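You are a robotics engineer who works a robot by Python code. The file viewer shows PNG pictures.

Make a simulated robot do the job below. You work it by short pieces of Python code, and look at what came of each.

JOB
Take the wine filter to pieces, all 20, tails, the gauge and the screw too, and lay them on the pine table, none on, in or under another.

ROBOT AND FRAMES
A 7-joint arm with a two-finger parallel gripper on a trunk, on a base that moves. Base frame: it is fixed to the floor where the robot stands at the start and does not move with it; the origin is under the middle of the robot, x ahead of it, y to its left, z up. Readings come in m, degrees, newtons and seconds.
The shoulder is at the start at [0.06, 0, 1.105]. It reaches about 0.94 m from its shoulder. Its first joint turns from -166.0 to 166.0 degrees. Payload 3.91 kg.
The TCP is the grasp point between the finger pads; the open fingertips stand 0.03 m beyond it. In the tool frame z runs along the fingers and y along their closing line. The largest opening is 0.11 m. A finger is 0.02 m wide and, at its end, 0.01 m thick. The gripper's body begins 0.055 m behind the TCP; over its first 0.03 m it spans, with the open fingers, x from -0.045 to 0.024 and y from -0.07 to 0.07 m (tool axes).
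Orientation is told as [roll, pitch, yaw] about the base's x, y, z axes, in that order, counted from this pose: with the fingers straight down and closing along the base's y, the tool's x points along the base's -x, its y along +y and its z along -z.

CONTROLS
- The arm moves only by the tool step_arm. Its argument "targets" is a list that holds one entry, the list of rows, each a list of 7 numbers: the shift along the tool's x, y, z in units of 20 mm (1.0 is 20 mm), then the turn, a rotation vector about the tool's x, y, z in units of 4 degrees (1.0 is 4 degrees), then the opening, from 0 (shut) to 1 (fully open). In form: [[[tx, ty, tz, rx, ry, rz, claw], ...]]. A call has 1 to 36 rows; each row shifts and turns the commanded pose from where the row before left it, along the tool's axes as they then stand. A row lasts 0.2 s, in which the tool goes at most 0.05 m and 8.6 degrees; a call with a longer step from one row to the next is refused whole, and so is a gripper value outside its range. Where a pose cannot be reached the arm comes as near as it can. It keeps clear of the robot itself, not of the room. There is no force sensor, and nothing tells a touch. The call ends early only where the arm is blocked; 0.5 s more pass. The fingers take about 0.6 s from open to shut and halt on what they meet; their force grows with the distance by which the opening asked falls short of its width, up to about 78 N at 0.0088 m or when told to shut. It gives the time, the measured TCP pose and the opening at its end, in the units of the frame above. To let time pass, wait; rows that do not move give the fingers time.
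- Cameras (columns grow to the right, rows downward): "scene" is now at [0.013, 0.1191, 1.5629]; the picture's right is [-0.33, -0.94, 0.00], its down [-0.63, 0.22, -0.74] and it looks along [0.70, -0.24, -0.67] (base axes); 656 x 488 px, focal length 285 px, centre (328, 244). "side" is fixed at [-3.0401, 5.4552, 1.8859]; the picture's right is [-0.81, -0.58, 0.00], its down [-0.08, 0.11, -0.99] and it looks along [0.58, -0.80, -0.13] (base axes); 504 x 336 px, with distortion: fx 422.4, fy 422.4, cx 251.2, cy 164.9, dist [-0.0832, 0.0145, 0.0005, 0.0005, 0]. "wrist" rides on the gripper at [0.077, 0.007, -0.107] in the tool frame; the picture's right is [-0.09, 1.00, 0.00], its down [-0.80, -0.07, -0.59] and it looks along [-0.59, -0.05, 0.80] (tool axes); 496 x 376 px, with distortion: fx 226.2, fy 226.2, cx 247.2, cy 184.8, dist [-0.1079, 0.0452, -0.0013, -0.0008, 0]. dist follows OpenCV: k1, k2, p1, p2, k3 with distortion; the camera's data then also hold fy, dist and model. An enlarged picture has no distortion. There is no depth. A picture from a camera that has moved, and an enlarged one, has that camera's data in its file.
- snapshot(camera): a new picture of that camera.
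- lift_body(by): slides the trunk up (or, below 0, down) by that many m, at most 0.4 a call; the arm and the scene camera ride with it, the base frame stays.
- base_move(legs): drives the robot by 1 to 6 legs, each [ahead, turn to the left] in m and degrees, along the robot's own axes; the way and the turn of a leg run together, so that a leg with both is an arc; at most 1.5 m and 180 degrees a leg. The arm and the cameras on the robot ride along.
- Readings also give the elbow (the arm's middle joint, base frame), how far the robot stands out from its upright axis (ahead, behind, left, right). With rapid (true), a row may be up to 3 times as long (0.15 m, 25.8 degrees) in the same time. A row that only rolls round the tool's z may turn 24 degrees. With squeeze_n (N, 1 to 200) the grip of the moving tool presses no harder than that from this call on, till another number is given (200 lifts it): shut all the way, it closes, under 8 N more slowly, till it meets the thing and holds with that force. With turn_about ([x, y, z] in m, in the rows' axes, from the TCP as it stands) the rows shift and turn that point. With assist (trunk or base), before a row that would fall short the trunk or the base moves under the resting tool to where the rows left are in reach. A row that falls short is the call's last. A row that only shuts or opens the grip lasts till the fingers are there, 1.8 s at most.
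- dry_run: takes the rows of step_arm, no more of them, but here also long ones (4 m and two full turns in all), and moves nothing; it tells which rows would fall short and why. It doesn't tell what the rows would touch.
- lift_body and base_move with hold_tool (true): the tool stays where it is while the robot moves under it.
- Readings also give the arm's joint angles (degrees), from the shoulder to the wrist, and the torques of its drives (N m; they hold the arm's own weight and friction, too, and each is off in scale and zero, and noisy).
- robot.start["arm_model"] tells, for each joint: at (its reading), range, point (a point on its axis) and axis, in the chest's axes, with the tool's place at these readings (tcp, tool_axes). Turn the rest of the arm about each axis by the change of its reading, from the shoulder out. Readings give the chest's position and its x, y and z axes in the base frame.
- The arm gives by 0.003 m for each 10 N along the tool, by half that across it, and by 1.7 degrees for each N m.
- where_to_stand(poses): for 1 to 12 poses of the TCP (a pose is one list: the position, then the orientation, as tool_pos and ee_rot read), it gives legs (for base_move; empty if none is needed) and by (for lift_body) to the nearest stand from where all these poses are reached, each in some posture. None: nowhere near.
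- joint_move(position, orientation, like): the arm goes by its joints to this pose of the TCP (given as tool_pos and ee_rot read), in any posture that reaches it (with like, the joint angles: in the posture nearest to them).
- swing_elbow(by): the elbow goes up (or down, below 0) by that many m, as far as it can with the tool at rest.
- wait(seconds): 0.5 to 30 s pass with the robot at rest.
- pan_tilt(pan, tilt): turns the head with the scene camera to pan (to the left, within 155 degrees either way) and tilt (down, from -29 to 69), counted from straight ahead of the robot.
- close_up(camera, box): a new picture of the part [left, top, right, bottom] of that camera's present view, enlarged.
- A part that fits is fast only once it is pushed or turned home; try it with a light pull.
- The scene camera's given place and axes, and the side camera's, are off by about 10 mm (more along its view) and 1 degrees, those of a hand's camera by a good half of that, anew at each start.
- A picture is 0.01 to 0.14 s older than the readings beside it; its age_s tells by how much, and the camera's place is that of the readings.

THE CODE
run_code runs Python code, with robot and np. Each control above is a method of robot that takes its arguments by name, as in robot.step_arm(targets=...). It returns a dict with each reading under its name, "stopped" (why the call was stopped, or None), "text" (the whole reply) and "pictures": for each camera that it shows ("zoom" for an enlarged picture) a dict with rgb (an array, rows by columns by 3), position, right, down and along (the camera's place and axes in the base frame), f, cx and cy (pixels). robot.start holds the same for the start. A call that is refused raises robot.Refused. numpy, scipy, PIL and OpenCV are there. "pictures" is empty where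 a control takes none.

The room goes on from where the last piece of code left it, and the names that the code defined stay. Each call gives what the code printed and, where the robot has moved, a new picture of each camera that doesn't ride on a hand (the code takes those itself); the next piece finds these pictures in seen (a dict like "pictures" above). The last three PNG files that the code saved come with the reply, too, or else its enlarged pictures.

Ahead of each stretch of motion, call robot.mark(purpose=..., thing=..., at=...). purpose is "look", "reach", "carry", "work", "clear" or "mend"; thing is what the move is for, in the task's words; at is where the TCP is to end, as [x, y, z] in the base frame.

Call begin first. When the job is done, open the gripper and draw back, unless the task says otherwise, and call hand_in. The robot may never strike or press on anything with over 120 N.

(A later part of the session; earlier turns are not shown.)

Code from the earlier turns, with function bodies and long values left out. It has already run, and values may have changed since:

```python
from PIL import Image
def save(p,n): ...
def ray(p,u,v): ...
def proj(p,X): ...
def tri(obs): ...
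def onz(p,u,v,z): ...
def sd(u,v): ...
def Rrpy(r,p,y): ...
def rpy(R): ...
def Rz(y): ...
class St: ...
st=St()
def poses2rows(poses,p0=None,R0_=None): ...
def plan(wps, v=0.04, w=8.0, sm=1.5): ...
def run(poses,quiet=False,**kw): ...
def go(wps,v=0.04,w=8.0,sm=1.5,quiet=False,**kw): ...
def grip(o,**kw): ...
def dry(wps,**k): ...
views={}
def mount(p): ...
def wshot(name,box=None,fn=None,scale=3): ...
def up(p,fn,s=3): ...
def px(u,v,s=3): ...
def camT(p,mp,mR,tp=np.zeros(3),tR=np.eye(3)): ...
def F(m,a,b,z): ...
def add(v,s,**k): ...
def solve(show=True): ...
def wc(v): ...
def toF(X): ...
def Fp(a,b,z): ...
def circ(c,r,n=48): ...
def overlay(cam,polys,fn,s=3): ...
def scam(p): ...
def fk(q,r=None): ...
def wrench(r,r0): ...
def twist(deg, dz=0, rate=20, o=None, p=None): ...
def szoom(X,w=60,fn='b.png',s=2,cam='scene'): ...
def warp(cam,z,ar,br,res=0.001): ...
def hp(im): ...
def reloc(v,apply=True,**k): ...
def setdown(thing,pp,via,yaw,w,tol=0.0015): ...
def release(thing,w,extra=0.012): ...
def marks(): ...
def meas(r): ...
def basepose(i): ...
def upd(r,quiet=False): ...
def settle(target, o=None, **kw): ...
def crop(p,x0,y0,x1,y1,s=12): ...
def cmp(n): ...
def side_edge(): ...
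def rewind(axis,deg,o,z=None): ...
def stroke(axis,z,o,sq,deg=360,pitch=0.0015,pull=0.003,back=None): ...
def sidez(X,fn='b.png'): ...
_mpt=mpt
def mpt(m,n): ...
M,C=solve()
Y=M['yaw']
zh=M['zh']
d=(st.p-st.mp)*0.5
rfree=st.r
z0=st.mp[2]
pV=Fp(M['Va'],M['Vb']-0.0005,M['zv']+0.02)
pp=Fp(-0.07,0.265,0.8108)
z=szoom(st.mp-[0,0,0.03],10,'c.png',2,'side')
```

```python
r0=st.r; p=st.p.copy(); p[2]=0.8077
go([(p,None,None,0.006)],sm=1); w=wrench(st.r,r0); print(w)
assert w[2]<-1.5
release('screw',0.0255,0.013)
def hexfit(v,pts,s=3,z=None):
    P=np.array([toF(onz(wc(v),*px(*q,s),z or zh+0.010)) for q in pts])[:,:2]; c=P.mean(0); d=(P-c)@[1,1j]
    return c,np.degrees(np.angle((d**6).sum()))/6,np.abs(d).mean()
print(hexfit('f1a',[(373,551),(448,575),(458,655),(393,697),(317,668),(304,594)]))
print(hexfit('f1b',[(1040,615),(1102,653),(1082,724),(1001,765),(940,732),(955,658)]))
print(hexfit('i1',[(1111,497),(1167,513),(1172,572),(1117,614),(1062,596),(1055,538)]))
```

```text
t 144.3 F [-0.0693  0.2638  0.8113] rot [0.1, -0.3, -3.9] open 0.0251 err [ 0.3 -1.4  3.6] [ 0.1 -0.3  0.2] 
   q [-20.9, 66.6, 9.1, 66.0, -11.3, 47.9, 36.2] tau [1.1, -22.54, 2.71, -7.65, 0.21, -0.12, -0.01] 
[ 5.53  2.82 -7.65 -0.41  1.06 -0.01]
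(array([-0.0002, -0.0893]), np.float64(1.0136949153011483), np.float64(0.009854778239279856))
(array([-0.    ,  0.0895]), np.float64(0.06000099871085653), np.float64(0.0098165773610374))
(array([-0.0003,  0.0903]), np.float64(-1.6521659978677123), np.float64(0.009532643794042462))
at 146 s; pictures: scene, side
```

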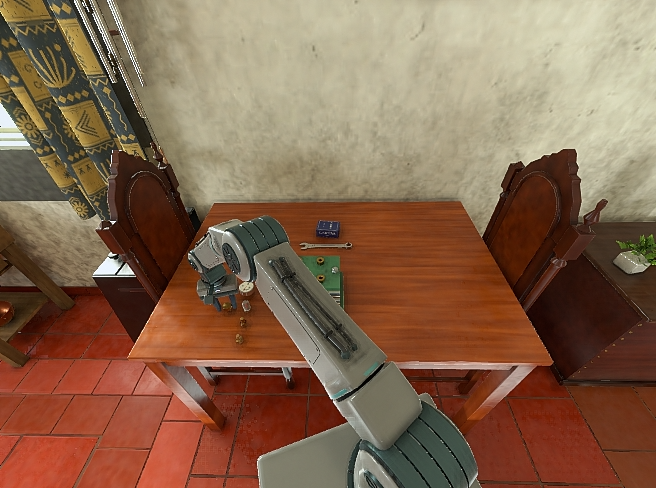

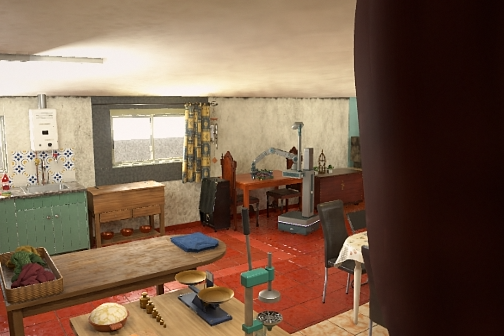

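```python
pN=Fp(0,M['Sb'],zh+0.0342); yN=Y-120
robot.mark(purpose='reach',thing='left nut',at=list(pN))
go([(st.p+[0,0,0.05],None,None,0.025),(Fp(-0.06,0.25,0.95),Rz(-35),None),(Fp(-0.02,0.15,0.975),Rz(-90),None),(pN+[0,0,0.04],Rz(yN+5),0.03),(pN+[0,0,0.02],Rz(yN),None,0.02)],w=8.4)
def marks():
    pl=[circ(Fp(M['Ta'],b,zh+0.014),0.012) for b in(M['Tb'],0,-M['Tb'])]
    return pl+[circ(Fp(M['Va'],M['Vb'],zh+0.014),0.012),circ(Fp(M['Ga'],M['Gb'],zh+0.014),0.012)]+[circ(Fp(0,b,M['zs']),0.0037) for b in (M['Sb'],-M['Sb'])]
wshot('n1',[180,95,310,195]); overlay(wc('n1'),marks(),'a.png',2); szoom(Fp(-0.08,0.22,0.78),110,s=1);
```

```text
t 150.1 F [0.0023 0.0889 0.9371] rot [-0.2, 0.0, -139.3] open 0.03 err [ 2.  -1.4  3.3] [ 0.2  0.1 -0.2] 
   q [-20.3, 49.1, -18.4, 81.5, 17.7, 52.3, 136.3] tau [1.52, -22.95, -0.49, -8.33, 0.14, 0.01, -0.03]
at 150 s; pictures: scene, side, a.png, b.png
```

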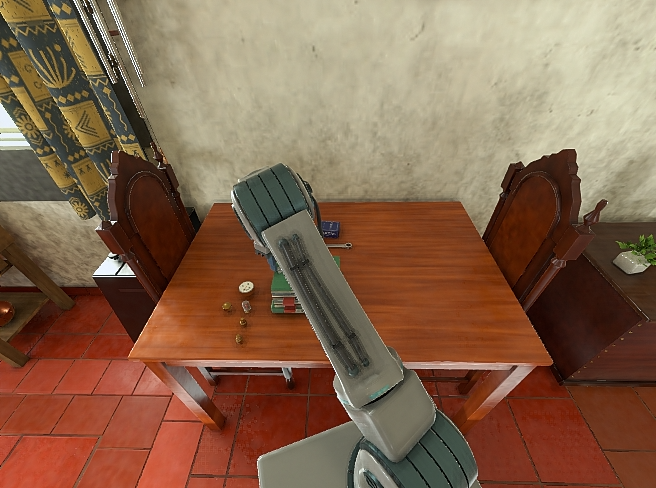

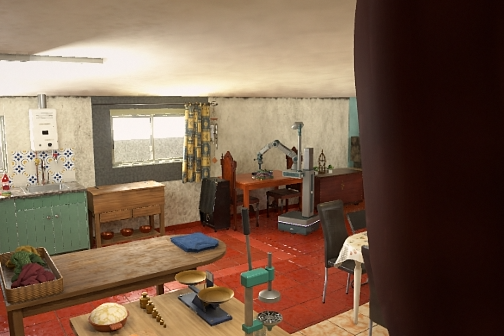

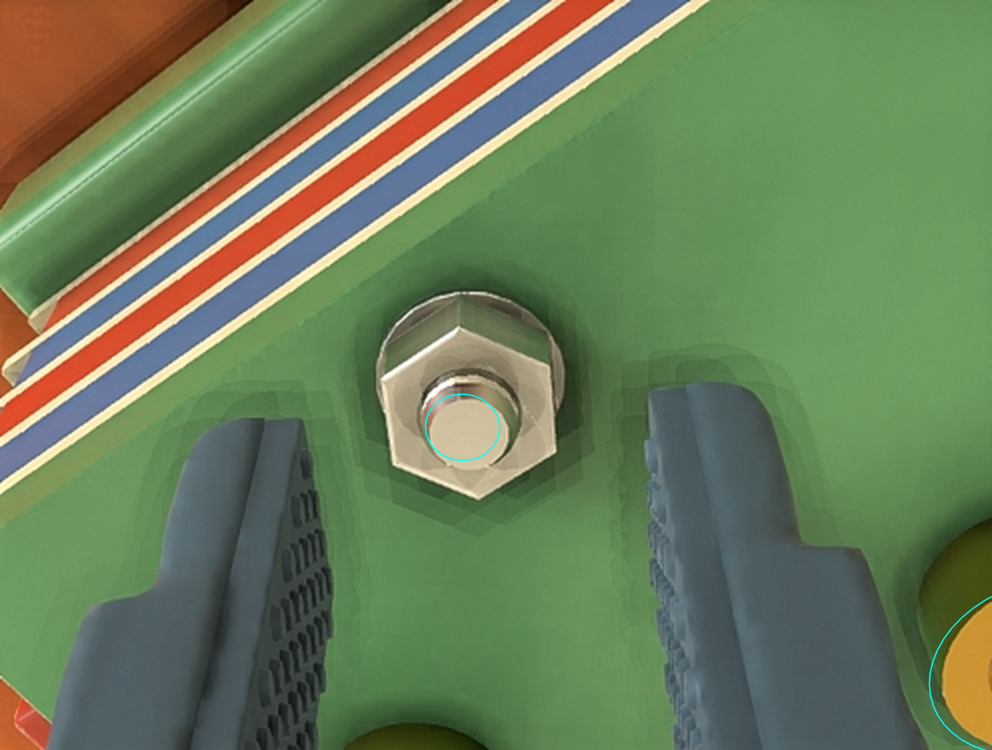

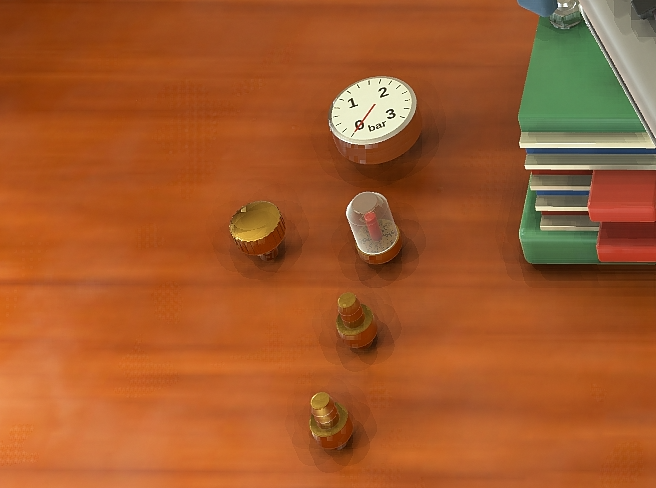

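```python
def sync(k=0.8): st.p=st.p+k*(st.mp-st.p)
add('n1',2,studL=(467,434))
dd=onz(wc('n1'),*px(467,434,2),M['zs'])-Fp(0,M['Sb'],M['zs']); print(dd*1000)
pN=Fp(0,M['Sb'],zh+0.0338)+dd*0.5
sync(); go([(pN,None,None,0.012)]); rfree=st.r; print((st.mp-pN)*1000)
settle(pN,0,squeeze_n=200); print(wrench(st.r,rfree),(st.mp-pN)*1000)
robot.mark(purpose='work',thing='left nut',at=list(pN+[0,0,0.012]))
run(twist(15,rate=5)); print(wrench(st.r,rfree))
wshot('t',[180,95,310,195],'a.png',2); cmp(side_edge()); Image.open('a.png').save('b.png'); up(views['t'],'a.png',2)
```

```text
[-0.3231 -0.8248  0.    ]
t 151.4 F [-0.0009  0.0884  0.9148] rot [-0.2, 0.0, -139.3] open 0.03 err [-1.  -0.3  1.4] [ 0.2  0.1 -0.2] 
   q [-20.2, 50.8, -17.9, 82.4, 18.4, 49.7, 135.8] tau [1.83, -23.54, -0.6, -7.96, 0.13, -0.04, -0.04] 
[-1.0229 -0.2914  1.3569]
t 152.1 F [-0.0004  0.0878  0.9133] rot [-0.1, 0.0, -138.8] open 0.0173 err [-1.6 -1.3  1. ] [0.1 0.1 0.3] 
   q [-20.1, 50.9, -17.8, 82.5, 18.3, 49.5, 135.3] tau [1.17, -23.48, -0.31, -7.78, 0.4, 0.04, 0.31] 
[-0.91  1.45  0.02 -0.26 -0.11 -0.35] [-0.7871 -1.0961 -0.0816]
t 153.2 F [0.     0.0881 0.9134] rot [0.1, -0.1, -126.0] open 0.0174 err [-1.1 -1.1  1. ] [-0.1 -0.  -1.9] 
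   q [-18.6, 50.5, -15.1, 82.5, 15.3, 49.0, 124.6] tau [-0.1, -24.27, 1.17, -8.03, -0.24, 0.54, -0.69] 
[-1.44  2.28  2.01 -0.32  0.29  0.66]
at 153 s; pictures: scene, side, b.png, a.png
```

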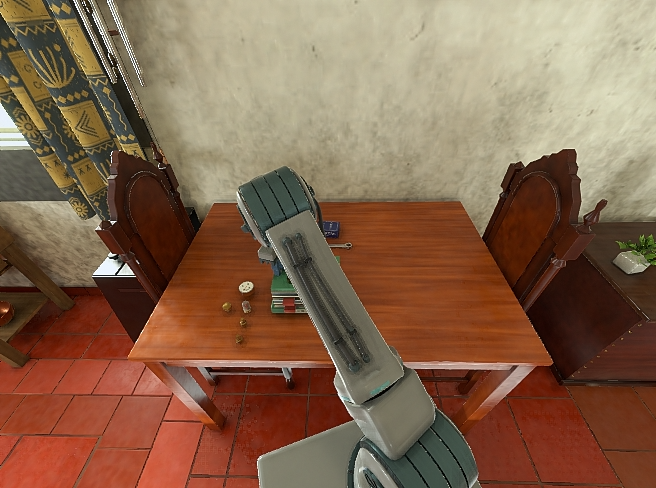

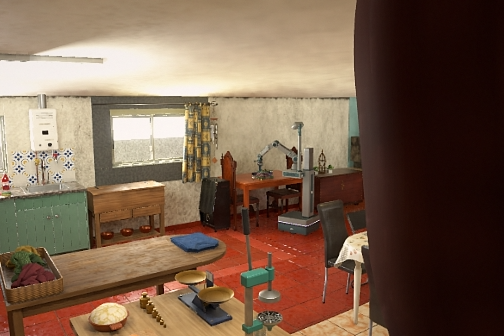

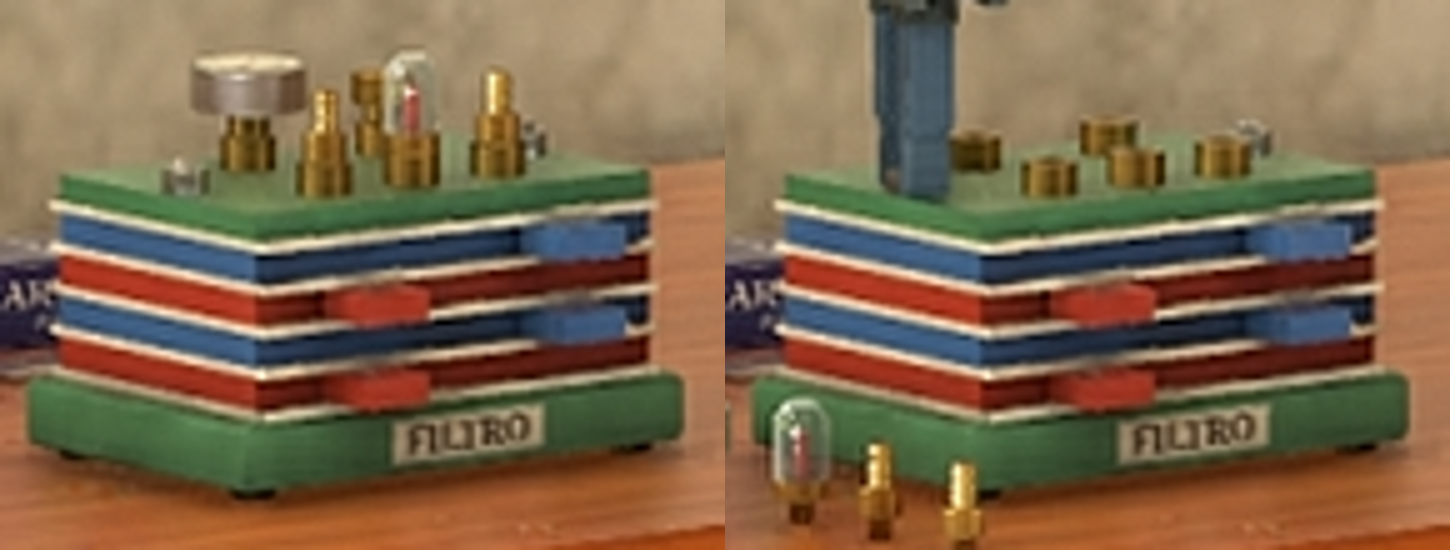

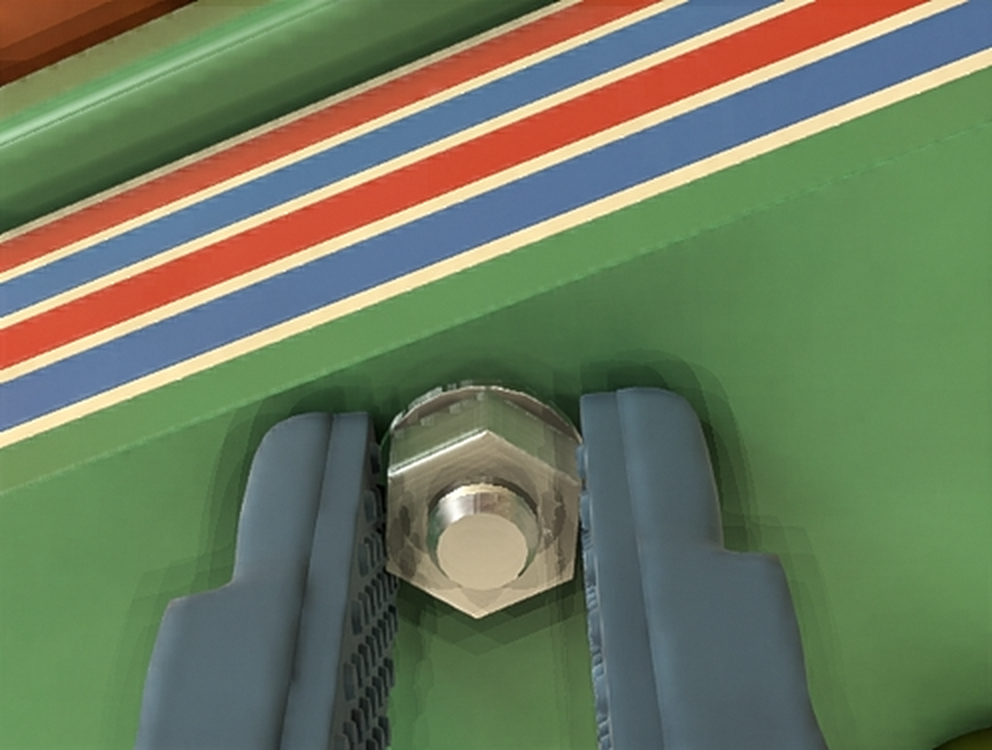

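```python
run(twist(10,rate=4)); print(wrench(st.r,rfree))
wshot('t',[180,95,310,195],'a.png',2);
```

```text
t 154.3 F [-0.      0.0875  0.9135] rot [0.3, -0.2, -115.2] open 0.0183 err [-1.3 -1.7  1.2] [-0.3 -0.2 -1.1] 
   q [-17.1, 50.2, -12.8, 82.5, 12.7, 48.5, 115.5] tau [-0.46, -22.96, 1.97, -7.79, 0.08, 0.56, -0.52] 
[ 0.33  3.6  -0.27 -0.31  0.68  0.48]
at 154 s; pictures: scene, side, a.png
```

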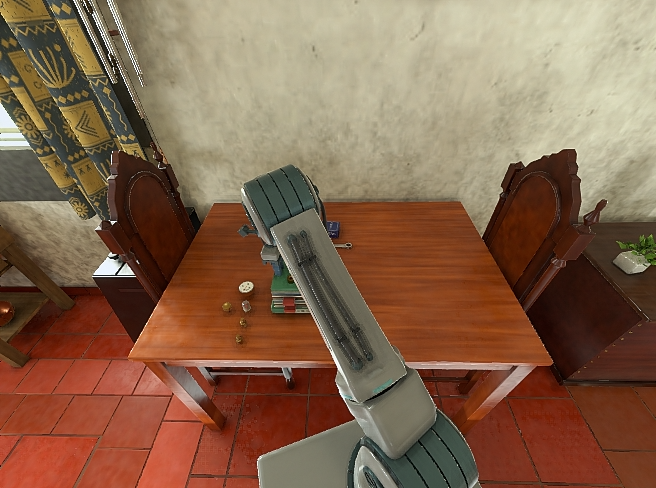

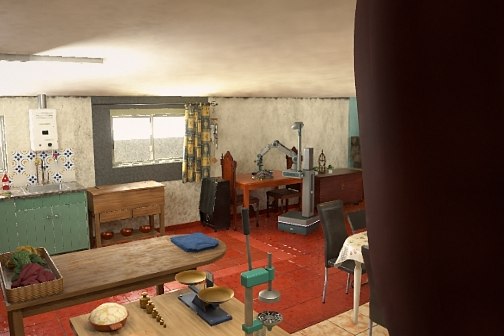

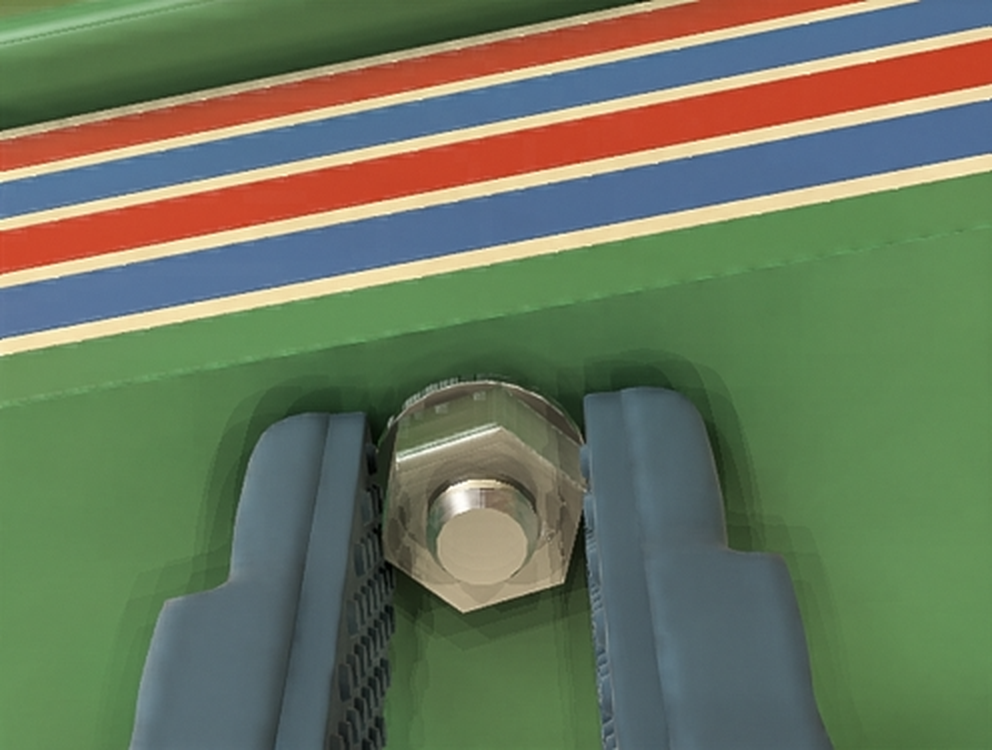

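```python
print(hexfit('t',[(499,424),(585,489),(563,581),(466,611),(386,555),(398,458)],2))
print(hexfit('n1',[(460,327),(551,366),(555,453),(479,498),(394,465),(383,378)],2))
c=wc('t'); a,b=[toF(onz(c,*px(*q,2),zh)) for q in [(0,407),(990,226)]]; print('edge',a,b,np.degrees(np.arctan2(*(b-a)[1::-1])))
```

```text
(array([0.0002, 0.0879]), np.float64(9.245430849465677), np.float64(0.009715680048037485))
(array([0.0004, 0.0887]), np.float64(-0.3352224496249929), np.float64(0.009712462843350828))
edge [-0.0419  0.1026  0.8796] [0.0478 0.1026 0.8796] 0.02638083671240839
at 154 s; pictures: none, as the robot has not moved
```

```python
run(twist(62,rate=8,p=st.p+[0,-0.0007,0.0002])); print(wrench(st.r,rfree))
wshot('t',[180,95,310,195],'a.png',2);
```

```text
t 156.4 F [0.002  0.088  0.9136] rot [0.4, -0.2, -52.3] open 0.0182 err [ 0.7 -1.2  1. ] [ 0.1 -0.4 -0.2] 
   q [-7.9, 49.5, 1.6, 82.5, -1.7, 47.5, 62.3] tau [0.34, -22.54, 2.78, -6.61, 0.3, 1.35, -0.04] 
[-1.23  3.87  0.7  -0.56  1.2   0.03]
at 156 s; pictures: scene, side, a.png
```

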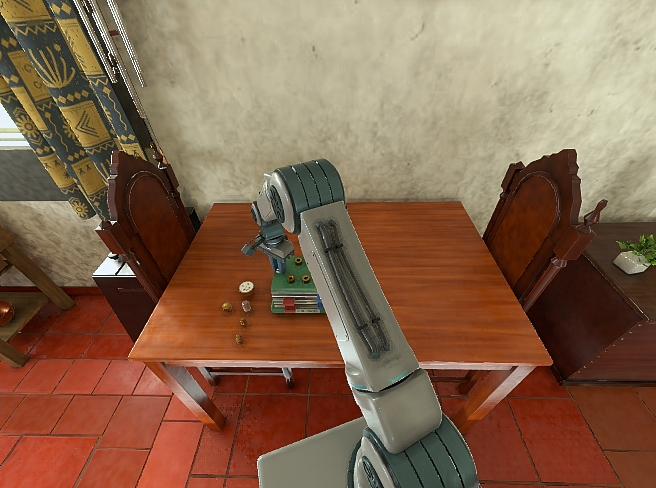

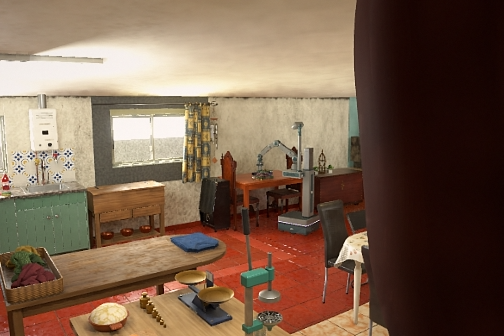

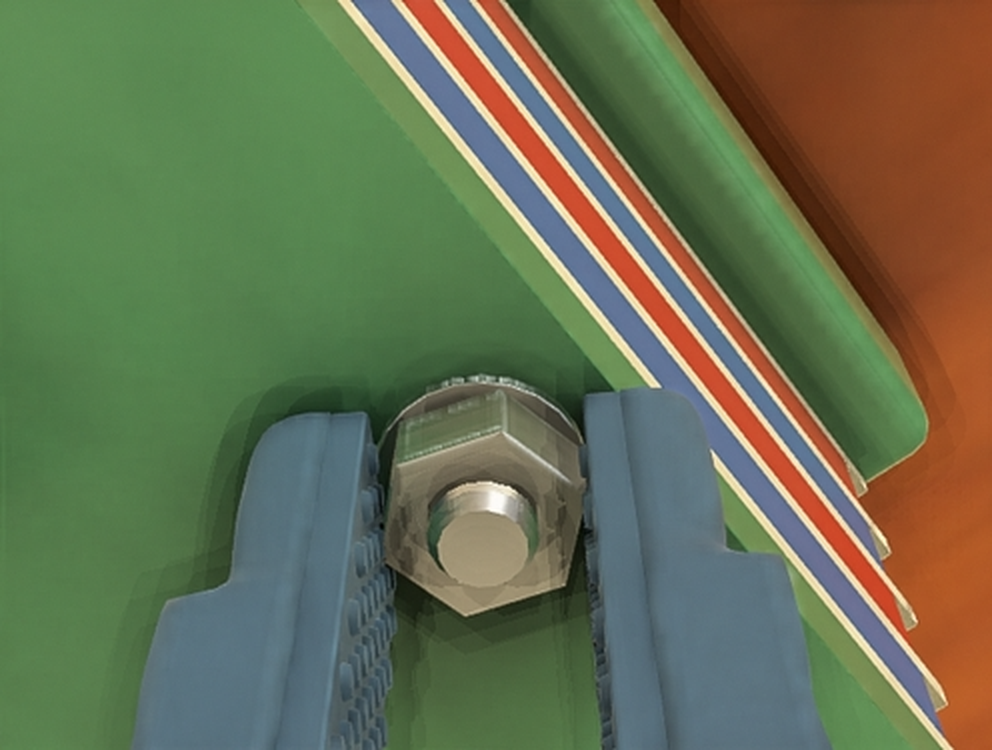

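```python
run(twist(240,rate=23,dz=0.001),squeeze_n=45)
def unscrew(pN,z,n,o=0.029):
    for i in range(n):
        rise=stroke(pN,z,o,45,pull=0.0028); z+=0.0015
        t0=st.log[-3][3]['joint torques'][1]; 
        if st.r['joint torques'][1]-t0>-2.0: print('free?',z); break
    return z
pN=Fp(0.0003,0.0885,0)
z=unscrew(pN,0.9148,3)
def sidez(X,fn='b.png'):
    z=robot.close_up(camera='side',box=[255,160,270,171])['pictures']['zoom']; u,v=proj(z,X)[0]; crop(z,int(u)-55,max(0,int(v)-65),int(u)+45,int(v)+5,8).save(fn)
sidez(Fp(0,0.0885,0.89)); wshot('t',[180,95,310,195],'a.png',2);
```

```text
t 159.1 F [0.0007 0.0895 0.9137] rot [-0.1, -0.1, -171.8] open 0.0177 err [-0.   0.6  0.1] [0.1 0.1 0.3] 
   q [21.3, 62.1, 52.7, 82.4, -52.6, 62.0, -146.3] tau [3.89, -24.05, 7.47, -7.64, -0.55, 0.37, -0.03] 
t 163.7 F [-0.001   0.0871  0.9162] rot [0.1, 0.2, -172.3] open 0.0295 err [-1.7 -0.9  1.4] [-0.1 -0.2 -0.2] 
   q [-24.9, 51.9, -25.6, 82.9, 25.8, 50.8, 164.0] tau [0.81, -22.37, -1.52, -8.19, 0.06, 0.1, 0.02] 
t 168.7 F [-0.0021  0.0897  0.9167] rot [-0.1, -0.3, -171.9] open 0.016 err [-3.3  1.2 -1.3] [0.1 0.3 0.2] 
   q [21.8, 62.6, 54.0, 82.4, -53.6, 62.9, -145.7] tau [3.62, -27.98, 9.73, -10.58, -0.99, -0.35, 0.06] 
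rise 1.8 of 4.3 tau2 -27.98
t 173.2 F [-0.0009  0.0869  0.917 ] rot [0.0, -0.1, -172.2] open 0.029 err [-1.6 -1.1  0.7] [-0.   0.1 -0.1] 
   q [-24.6, 51.7, -25.2, 82.6, 25.1, 51.4, 164.3] tau [2.21, -23.53, -1.31, -7.99, 0.25, -0.05, -0.01] 
t 178.3 F [-0.0001  0.0888  0.9178] rot [-0.1, -0.3, -172.0] open 0.016 err [-1.6 -0.5 -2.2] [0.1 0.3 0.1] 
   q [21.6, 62.3, 53.6, 82.1, -52.9, 63.0, -146.1] tau [3.83, -27.2, 9.24, -9.97, -0.85, -0.11, 0.1] 
rise 2.0 of 4.3 tau2 -27.2
t 182.9 F [-0.0021  0.0871  0.9185] rot [0.1, -0.2, -172.4] open 0.0289 err [-2.8 -0.6  0.7] [-0.1  0.2 -0.3] 
   q [-24.7, 51.7, -25.4, 82.5, 25.2, 51.7, 164.3] tau [1.35, -22.71, -1.57, -7.88, 0.06, 0.07, 0.0] 
t 188.0 F [0.0006 0.0898 0.9199] rot [-0.1, -0.1, -172.1] open 0.0159 err [-1.5  0.7 -1.6] [0.1 0.1 0. ] 
   q [21.6, 61.9, 53.5, 82.2, -52.7, 62.9, -146.1] tau [4.26, -27.9, 8.94, -10.04, -0.98, 0.13, 0.08] 
rise 2.8 of 4.3 tau2 -27.9
at 188 s; pictures: scene, side, b.png, a.png
```

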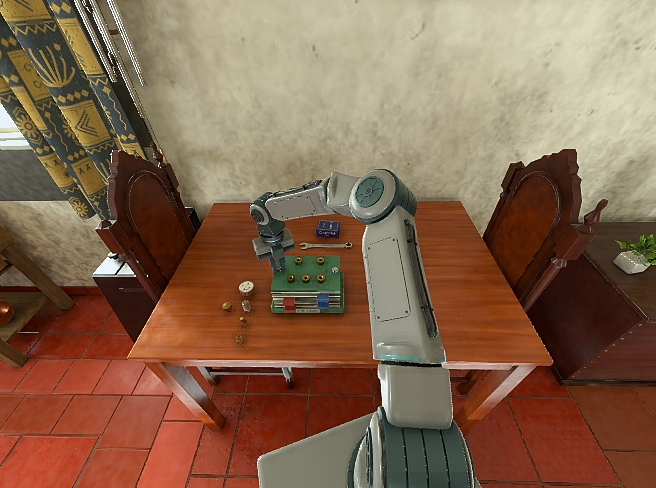

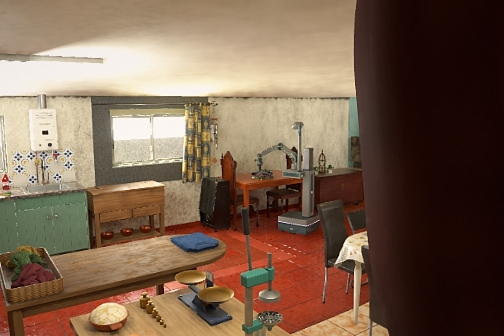

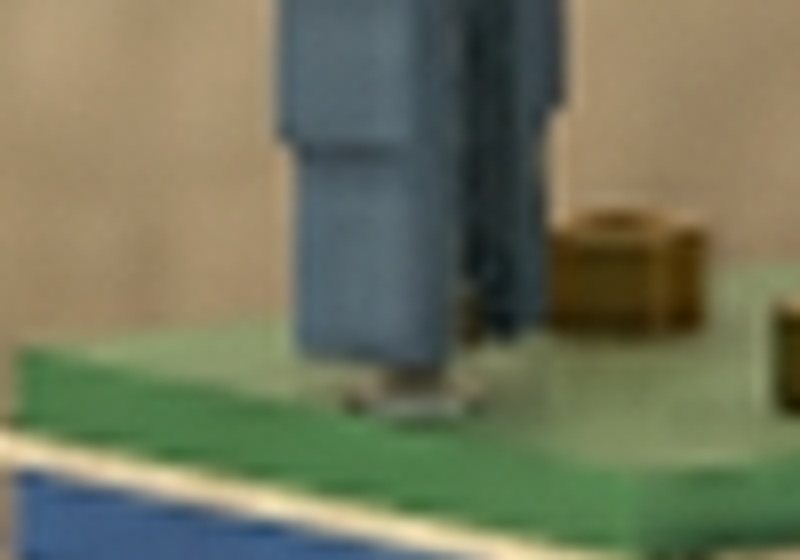

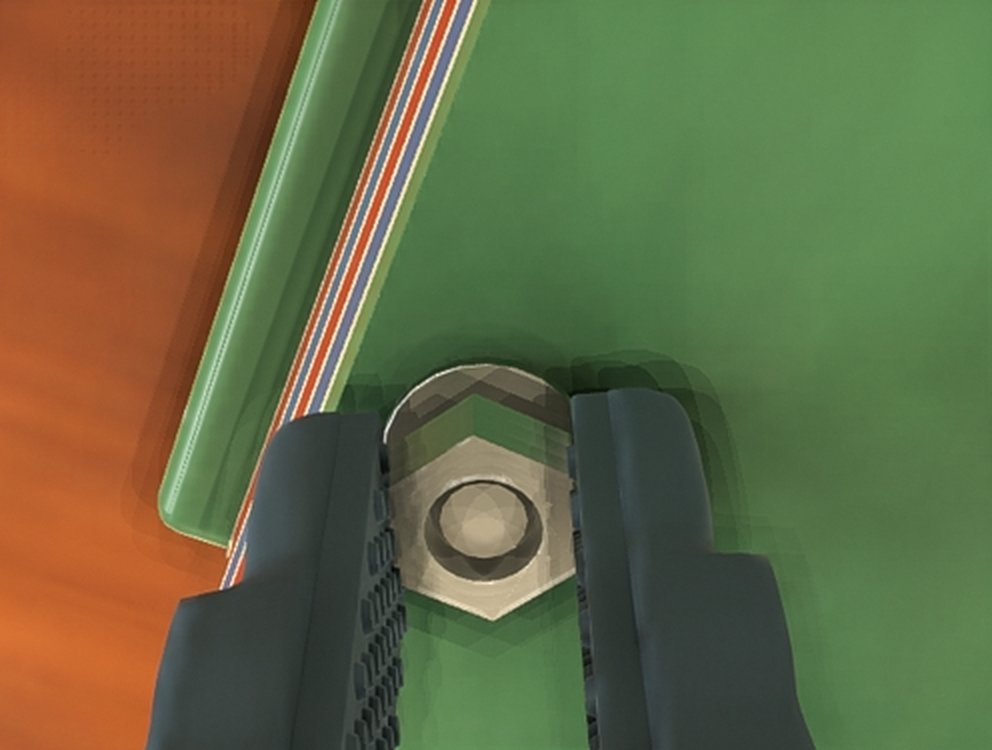

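```python
z=unscrew(pN,0.9193,4)
sidez(Fp(0,0.0885,0.89)); wshot('t',[180,95,310,195],'a.png',2);
```

```text
t 193.2 F [-0.0017  0.0895  0.9211] rot [-0.1, -0.1, -172.2] open 0.0291 err [-1.6  1.6  1.8] [ 0.1  0.1 -0.1] 
   q [-24.6, 51.3, -25.0, 82.5, 24.9, 51.8, 164.4] tau [2.08, -22.73, -1.25, -8.54, 0.06, 0.02, 0.0] 
t 198.8 F [-0.0005  0.089   0.9212] rot [-0.4, -0.2, -171.9] open 0.0161 err [-1.9  2.1 -1. ] [0.4 0.3 0.2] 
   q [21.7, 61.8, 53.5, 82.3, -52.3, 62.8, -146.6] tau [5.0, -26.11, 7.76, -9.85, -1.0, 0.45, -0.02] 
rise 2.7 of 4.3 tau2 -26.11
t 204.0 F [-0.0014  0.0874  0.9216] rot [-0.2, 0.0, -171.9] open 0.0289 err [-2.  -0.5  0.8] [0.2 0.  0.2] 
   q [-24.5, 51.2, -25.1, 82.7, 25.2, 51.7, 163.9] tau [1.57, -23.32, -1.31, -7.92, 0.17, -0.02, -0.04] 
t 209.1 F [-0.0001  0.0876  0.9263] rot [0.2, -0.1, -171.8] open 0.0159 err [-2.2 -1.1  1.8] [-0.2  0.1  0.3] 
   q [21.8, 61.6, 54.0, 82.2, -52.8, 63.5, -146.3] tau [1.28, -22.35, 8.15, -6.77, 0.17, -0.03, 0.05] 
rise 5.0 of 4.3 tau2 -22.35
free? 0.9222999999999999
at 209 s; pictures: scene, side, b.png, a.png
```

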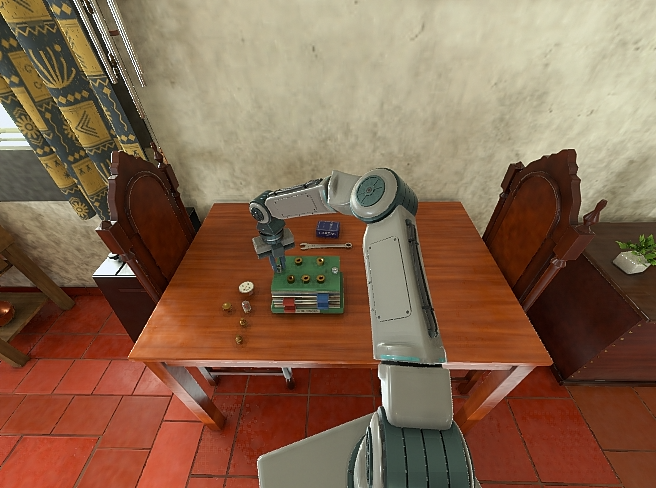

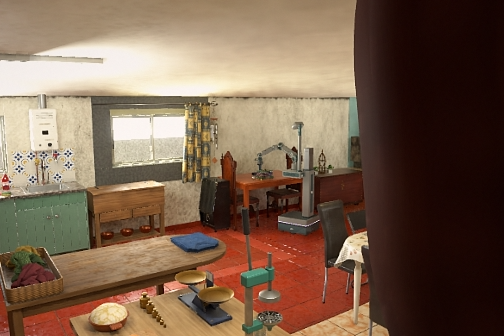

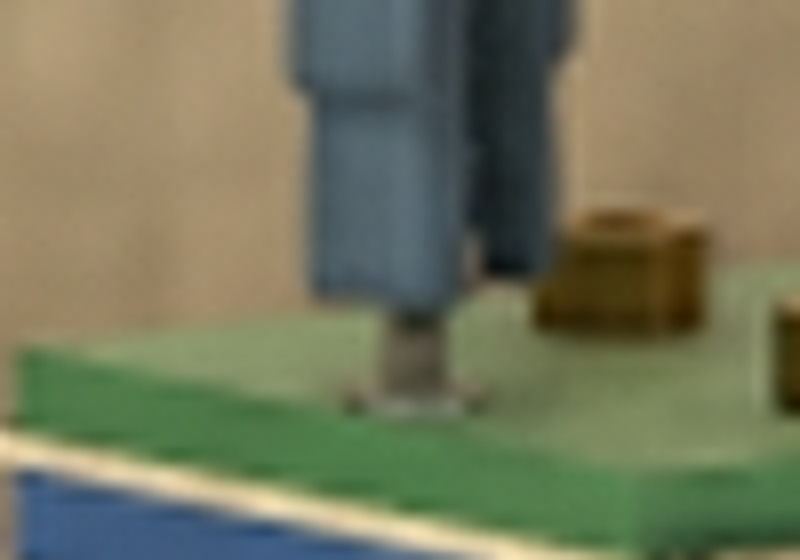

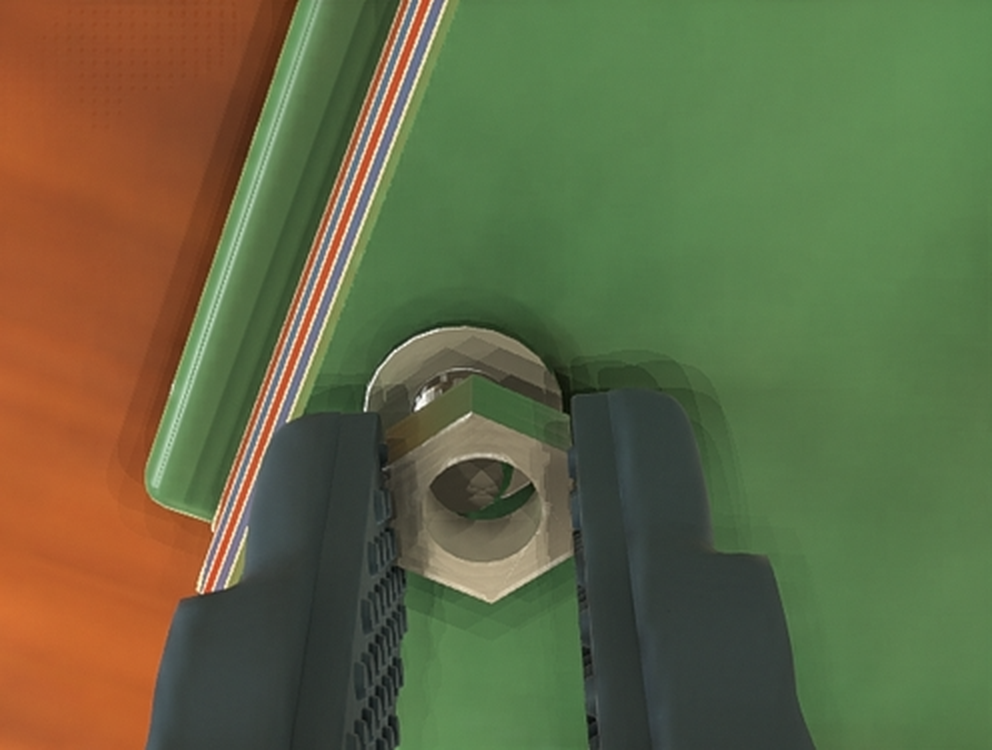

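```python
pp=Fp(-0.128,0.265,0.7915)
robot.mark(purpose='carry',thing='left nut',at=list(pp))
sync(0.5)
go([(st.p+[0,0,0.025],Rz(180),None,0.015),(Fp(-0.07,0.2,0.95),Rz(130),None),(pp+[0,0,0.1],Rz(90),None),(pp+[0,0,0.04],Rz(Y+90),None),(pp+[0,0,0.010],None,None,0.02)],w=8.4)
def touch(z,tries=3,th=1.5,step=0.002):
    # lower to z (measured), on by small steps till the table bears
    r0=st.r; p=st.p.copy(); p[2]=z+(st.p[2]-st.mp[2])*0.7
    for i in range(tries):
        go([(p,None,None,0.006)],sm=1); w=wrench(st.r,r0); print('fz',w[2])
        if w[2]<-th: return True
        p[2]-=step
    return False
assert touch(0.7905)
release('left nut',0.016,0.013)
pW=Fp(0,0.089,zh+0.030)
robot.mark(purpose='reach',thing='left washer',at=list(pW))
go([(st.p+[0,0,0.06],None,None,0.03),(Fp(-0.08,0.22,0.94),None,0.031),(pW+[0,0,0.045],Rz(Y+90),None),(pW+[0,0,0.018],None,None,0.02)])
wshot('wl',[180,95,310,195]); overlay(wc('wl'),marks()+[circ(Fp(0,M['Sb'],zh+0.002),0.01)],'a.png',2); szoom(Fp(-0.08,0.22,0.78),110,s=1);
```

```text
t 213.1 F [-0.1274  0.2629  0.8023] rot [-0.3, -0.3, 70.9] open 0.0159 err [-0.1 -2.2  0.8] [ 0.2 -0.4  0. ] 
   q [-13.7, 65.2, 26.4, 78.2, -35.2, 44.4, -18.9] tau [1.25, -24.58, 5.11, -7.04, 0.07, 0.06, 0.0] 
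t 214.0 F [-0.1284  0.2629  0.791 ] rot [-0.3, -0.3, 71.0] open 0.0159 err [-1.  -1.8  1.1] [ 0.2 -0.4  0.1] 
   q [-14.1, 66.4, 25.9, 77.7, -35.5, 43.6, -18.8] tau [0.99, -23.22, 4.74, -6.75, 0.1, 0.05, 0.05] 
fz -2.63
t 217.6 F [0.0016 0.0886 0.9286] rot [0.1, 0.2, 71.1] open 0.0303 err [ 1.4 -0.9  1. ] [-0.2  0.2  0.2] 
   q [10.7, 52.7, 32.2, 81.8, -31.4, 54.6, -41.3] tau [1.54, -23.02, 5.25, -7.59, 0.04, 0.0, 0.04]
at 218 s; pictures: scene, side, a.png, b.png
```

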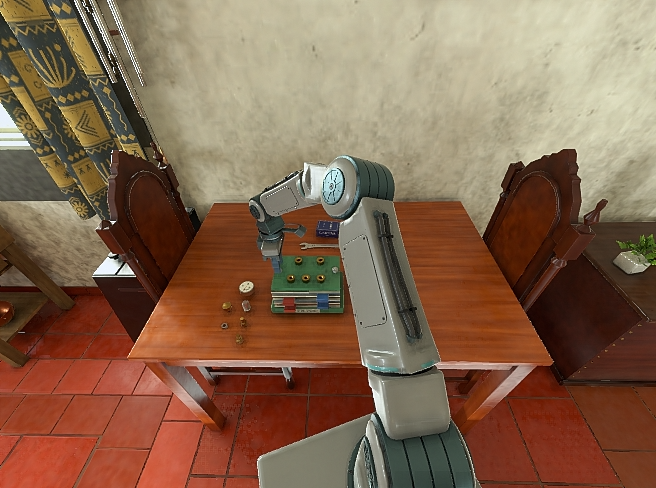

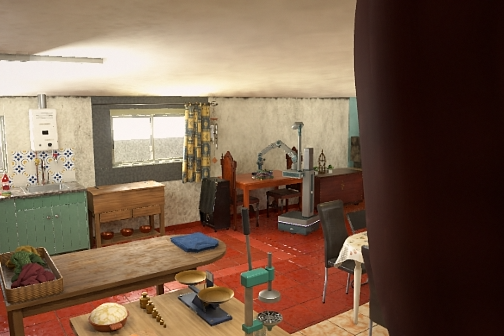

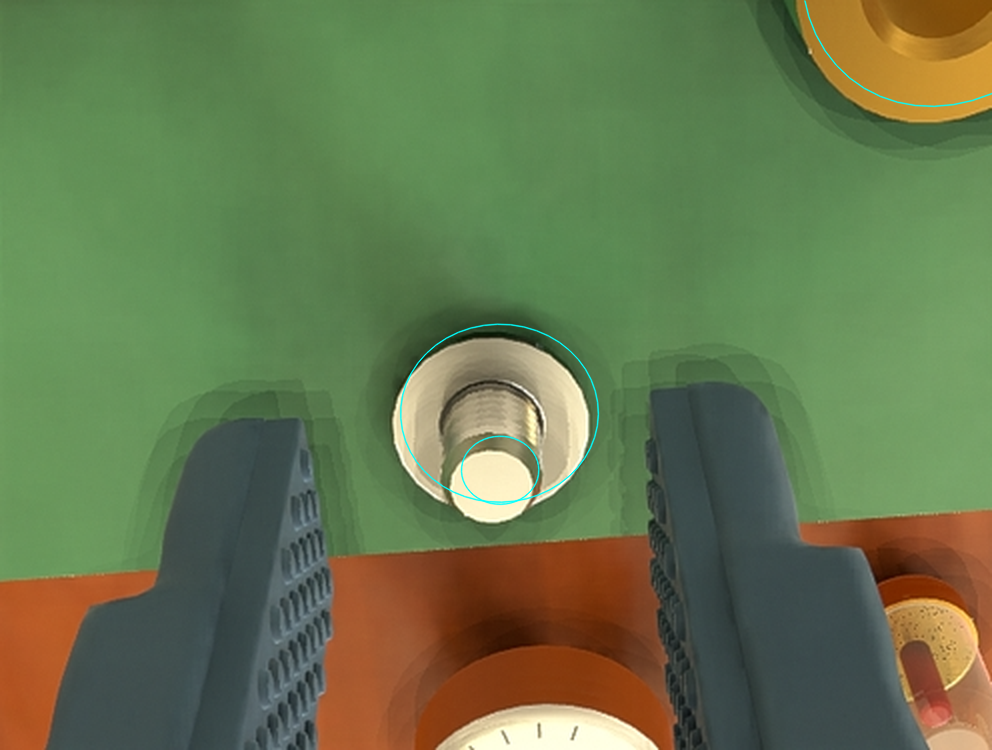

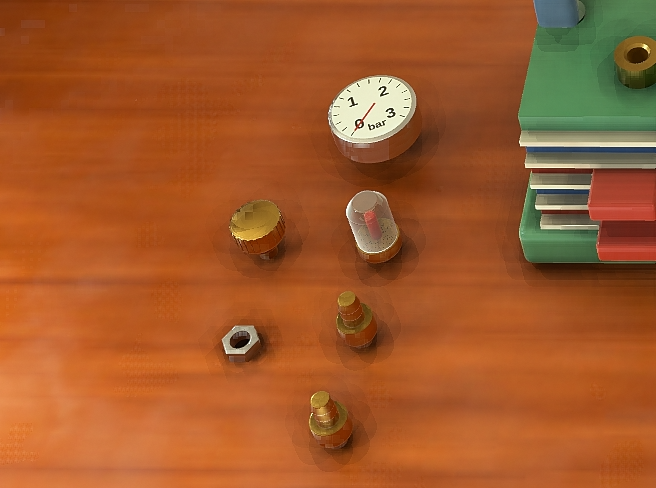

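```python
add('wl',2,studL=(491,486))
dd=onz(wc('wl'),*px(491,486,2),M['zs']+0.001); print(toF(dd))
sync(0.9)
p=np.array([dd[0],dd[1],zh+0.0345])
go([(p,None,None,0.008)],sm=1)
assert touch(zh+0.0297,step=0.0012)
rfree=st.r
grip(0,squeeze_n=20)
wshot('t',[200,110,290,180],'a.png',2); sidez(Fp(0,0.0885,0.89))
```

```text
[0.0009 0.0906 0.8939]
t 218.5 F [-0.      0.0911  0.914 ] rot [0.1, 0.2, 71.1] open 0.0303 err [-0.8  0.8 -0.1] [-0.2  0.2  0.2] 
   q [10.1, 53.9, 31.6, 82.0, -32.0, 53.2, -40.7] tau [1.26, -23.31, 5.36, -7.6, 0.09, 0.0, 0.06] 
t 219.2 F [-0.0011  0.0905  0.911 ] rot [0.1, 0.1, 71.1] open 0.0303 err [-1.9  0.6  1.7] [-0.1  0.1  0.2] 
   q [10.0, 54.2, 31.5, 81.9, -32.0, 53.0, -40.8] tau [1.46, -17.81, 4.39, -6.1, 0.16, -0.12, 0.0] 
fz -9.39
t 220.4 F [-0.0004  0.0902  0.9114] rot [-0.2, -0.1, 71.0] open 0.018 err [-1.3  0.1  2. ] [ 0.  -0.2  0.1] 
   q [10.1, 54.1, 31.5, 81.9, -32.0, 52.9, -40.8] tau [0.92, -17.66, 4.46, -4.46, 0.34, 0.15, 0.01]
at 220 s; pictures: scene, side, a.png, b.png
```

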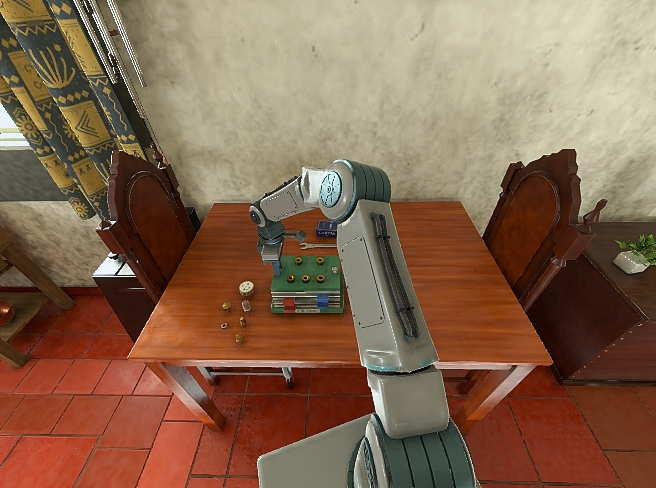

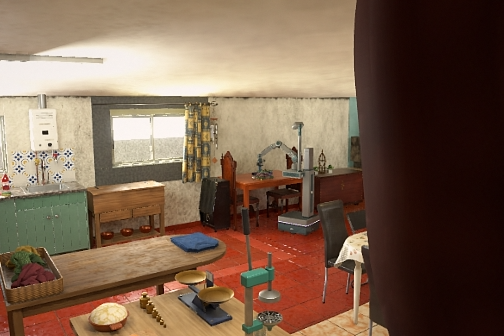

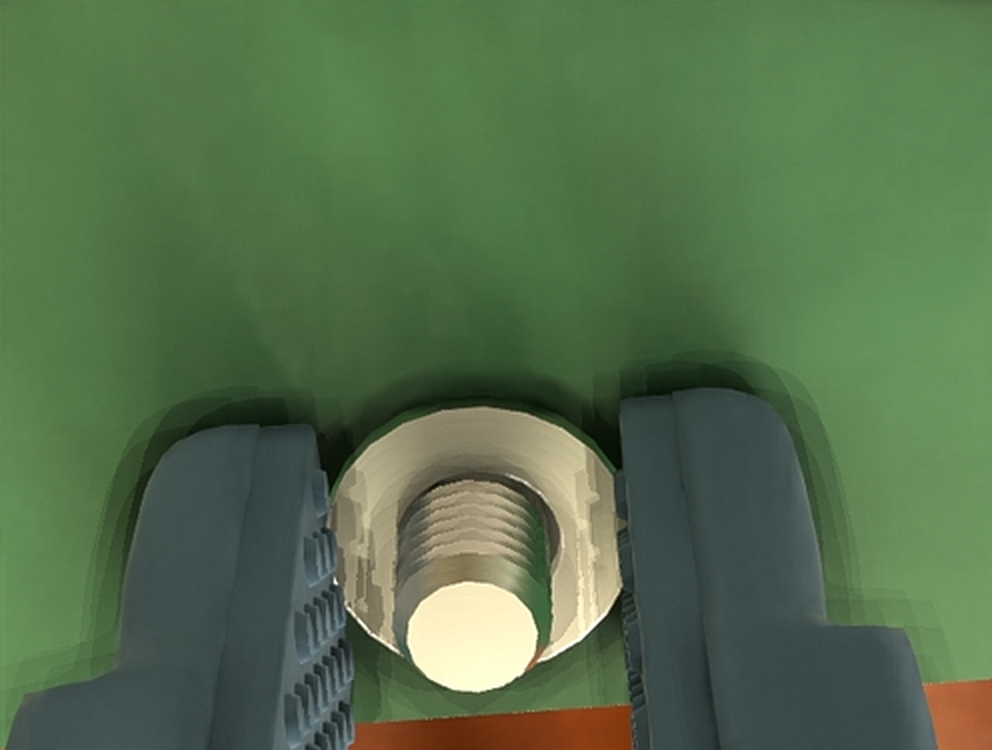

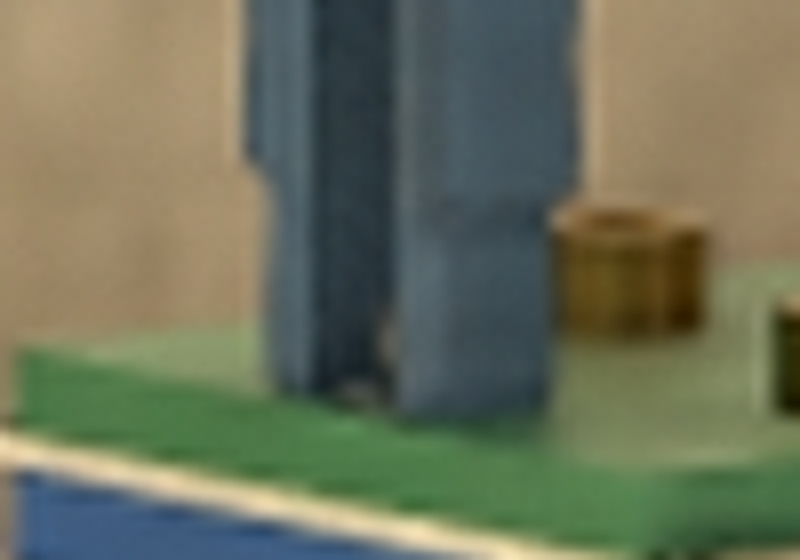

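```python
pp=Fp(-0.18,0.265,0.791)
robot.mark(purpose='carry',thing='left washer',at=list(pp))
da=Fp(1,0,0)-Fp(0,0,0); db=Fp(0,1,0)-Fp(0,0,0); dzv=np.array([0,0,1.])
go([(st.p+da*0.0006+dzv*0.003,None,None,0.003),(st.p+da*0.0006+dzv*0.018,None,None,0.005),(st.p+dzv*0.028,None,None,0.01)],sm=1)
wshot('t',[200,110,290,180],'a.png',2);
```

```text
t 222.2 F [-0.0012  0.0911  0.9378] rot [-0.2, -0.1, 71.1] open 0.0179 err [-1.8  1.2  0.4] [ 0.  -0.2  0.2] 
   q [10.5, 51.8, 32.4, 81.8, -30.7, 55.3, -41.5] tau [1.41, -22.07, 5.36, -8.26, 0.19, 0.13, 0.01]
at 222 s; pictures: scene, side, a.png
```

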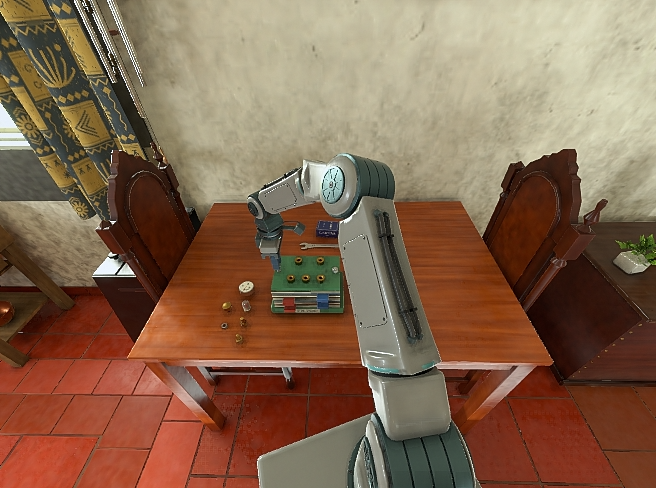

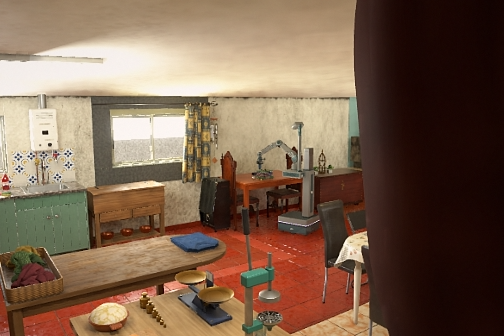

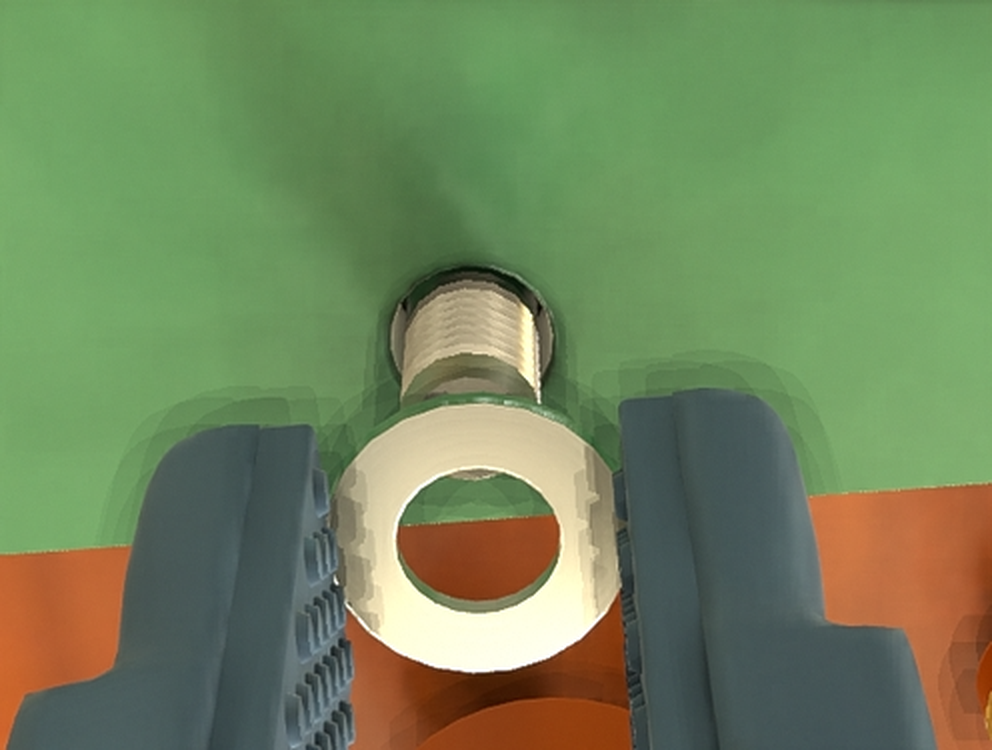

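```python
sync(0.5)
go([(Fp(-0.08,0.2,0.95),Rz(40),None),(pp+[0,0,0.09],Rz(Y+20),None),(pp+[0,0,0.04],Rz(Y+15),None),(pp+[0,0,0.008],None,None,0.02)],w=8.4)
assert touch(0.7903)
release('left washer',0.018,0.012)
pN=Fp(0,-M['Sb'],zh+0.0345); yN=Y-120+1
robot.mark(purpose='reach',thing='right nut',at=list(pN))
go([(st.p+[0,0,0.06],None,None,0.03),(Fp(-0.16,0.23,0.95),Rz(-30),None),(Fp(-0.06,0.03,0.98),Rz(-90),None),(pN+[0,0,0.04],Rz(yN+5),0.03),(pN+[0,0,0.02],Rz(yN),None,0.02)],w=8.4)
wshot('n2',[180,95,310,195]); overlay(wc('n2'),marks(),'a.png',2); szoom(Fp(-0.08,0.22,0.78),110,s=1);
```

```text
t 225.2 F [-0.1809  0.264   0.7963] rot [0.0, 0.1, -4.1] open 0.0179 err [-1.1 -0.7 -2.7] [0.  0.1 0. ] 
   q [-26.2, 59.8, 11.1, 86.2, -16.4, 35.7, 49.5] tau [1.35, -24.23, 3.23, -6.69, 0.12, 0.0, -0.02] 
t 226.0 F [-0.1804  0.2657  0.7909] rot [0.0, 0.1, -4.1] open 0.0179 err [-0.2  0.8 -1.3] [0.  0.1 0. ] 
   q [-26.4, 60.5, 11.0, 85.7, -16.5, 35.5, 49.6] tau [1.35, -23.64, 2.92, -7.08, 0.14, 0.0, 0.04] 
fz -1.62
t 231.7 F [-0.001  -0.0889  0.9328] rot [-0.1, 0.0, -138.2] open 0.0298 err [-0.7  0.9 -1.3] [ 0.1  0.1 -0.1] 
   q [-4.7, 41.6, -17.5, 97.3, 16.9, 43.8, 117.2] tau [0.76, -20.3, 0.04, -8.1, 0.1, -0.02, 0.02]
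at 232 s; pictures: scene, side, a.png, b.png
```

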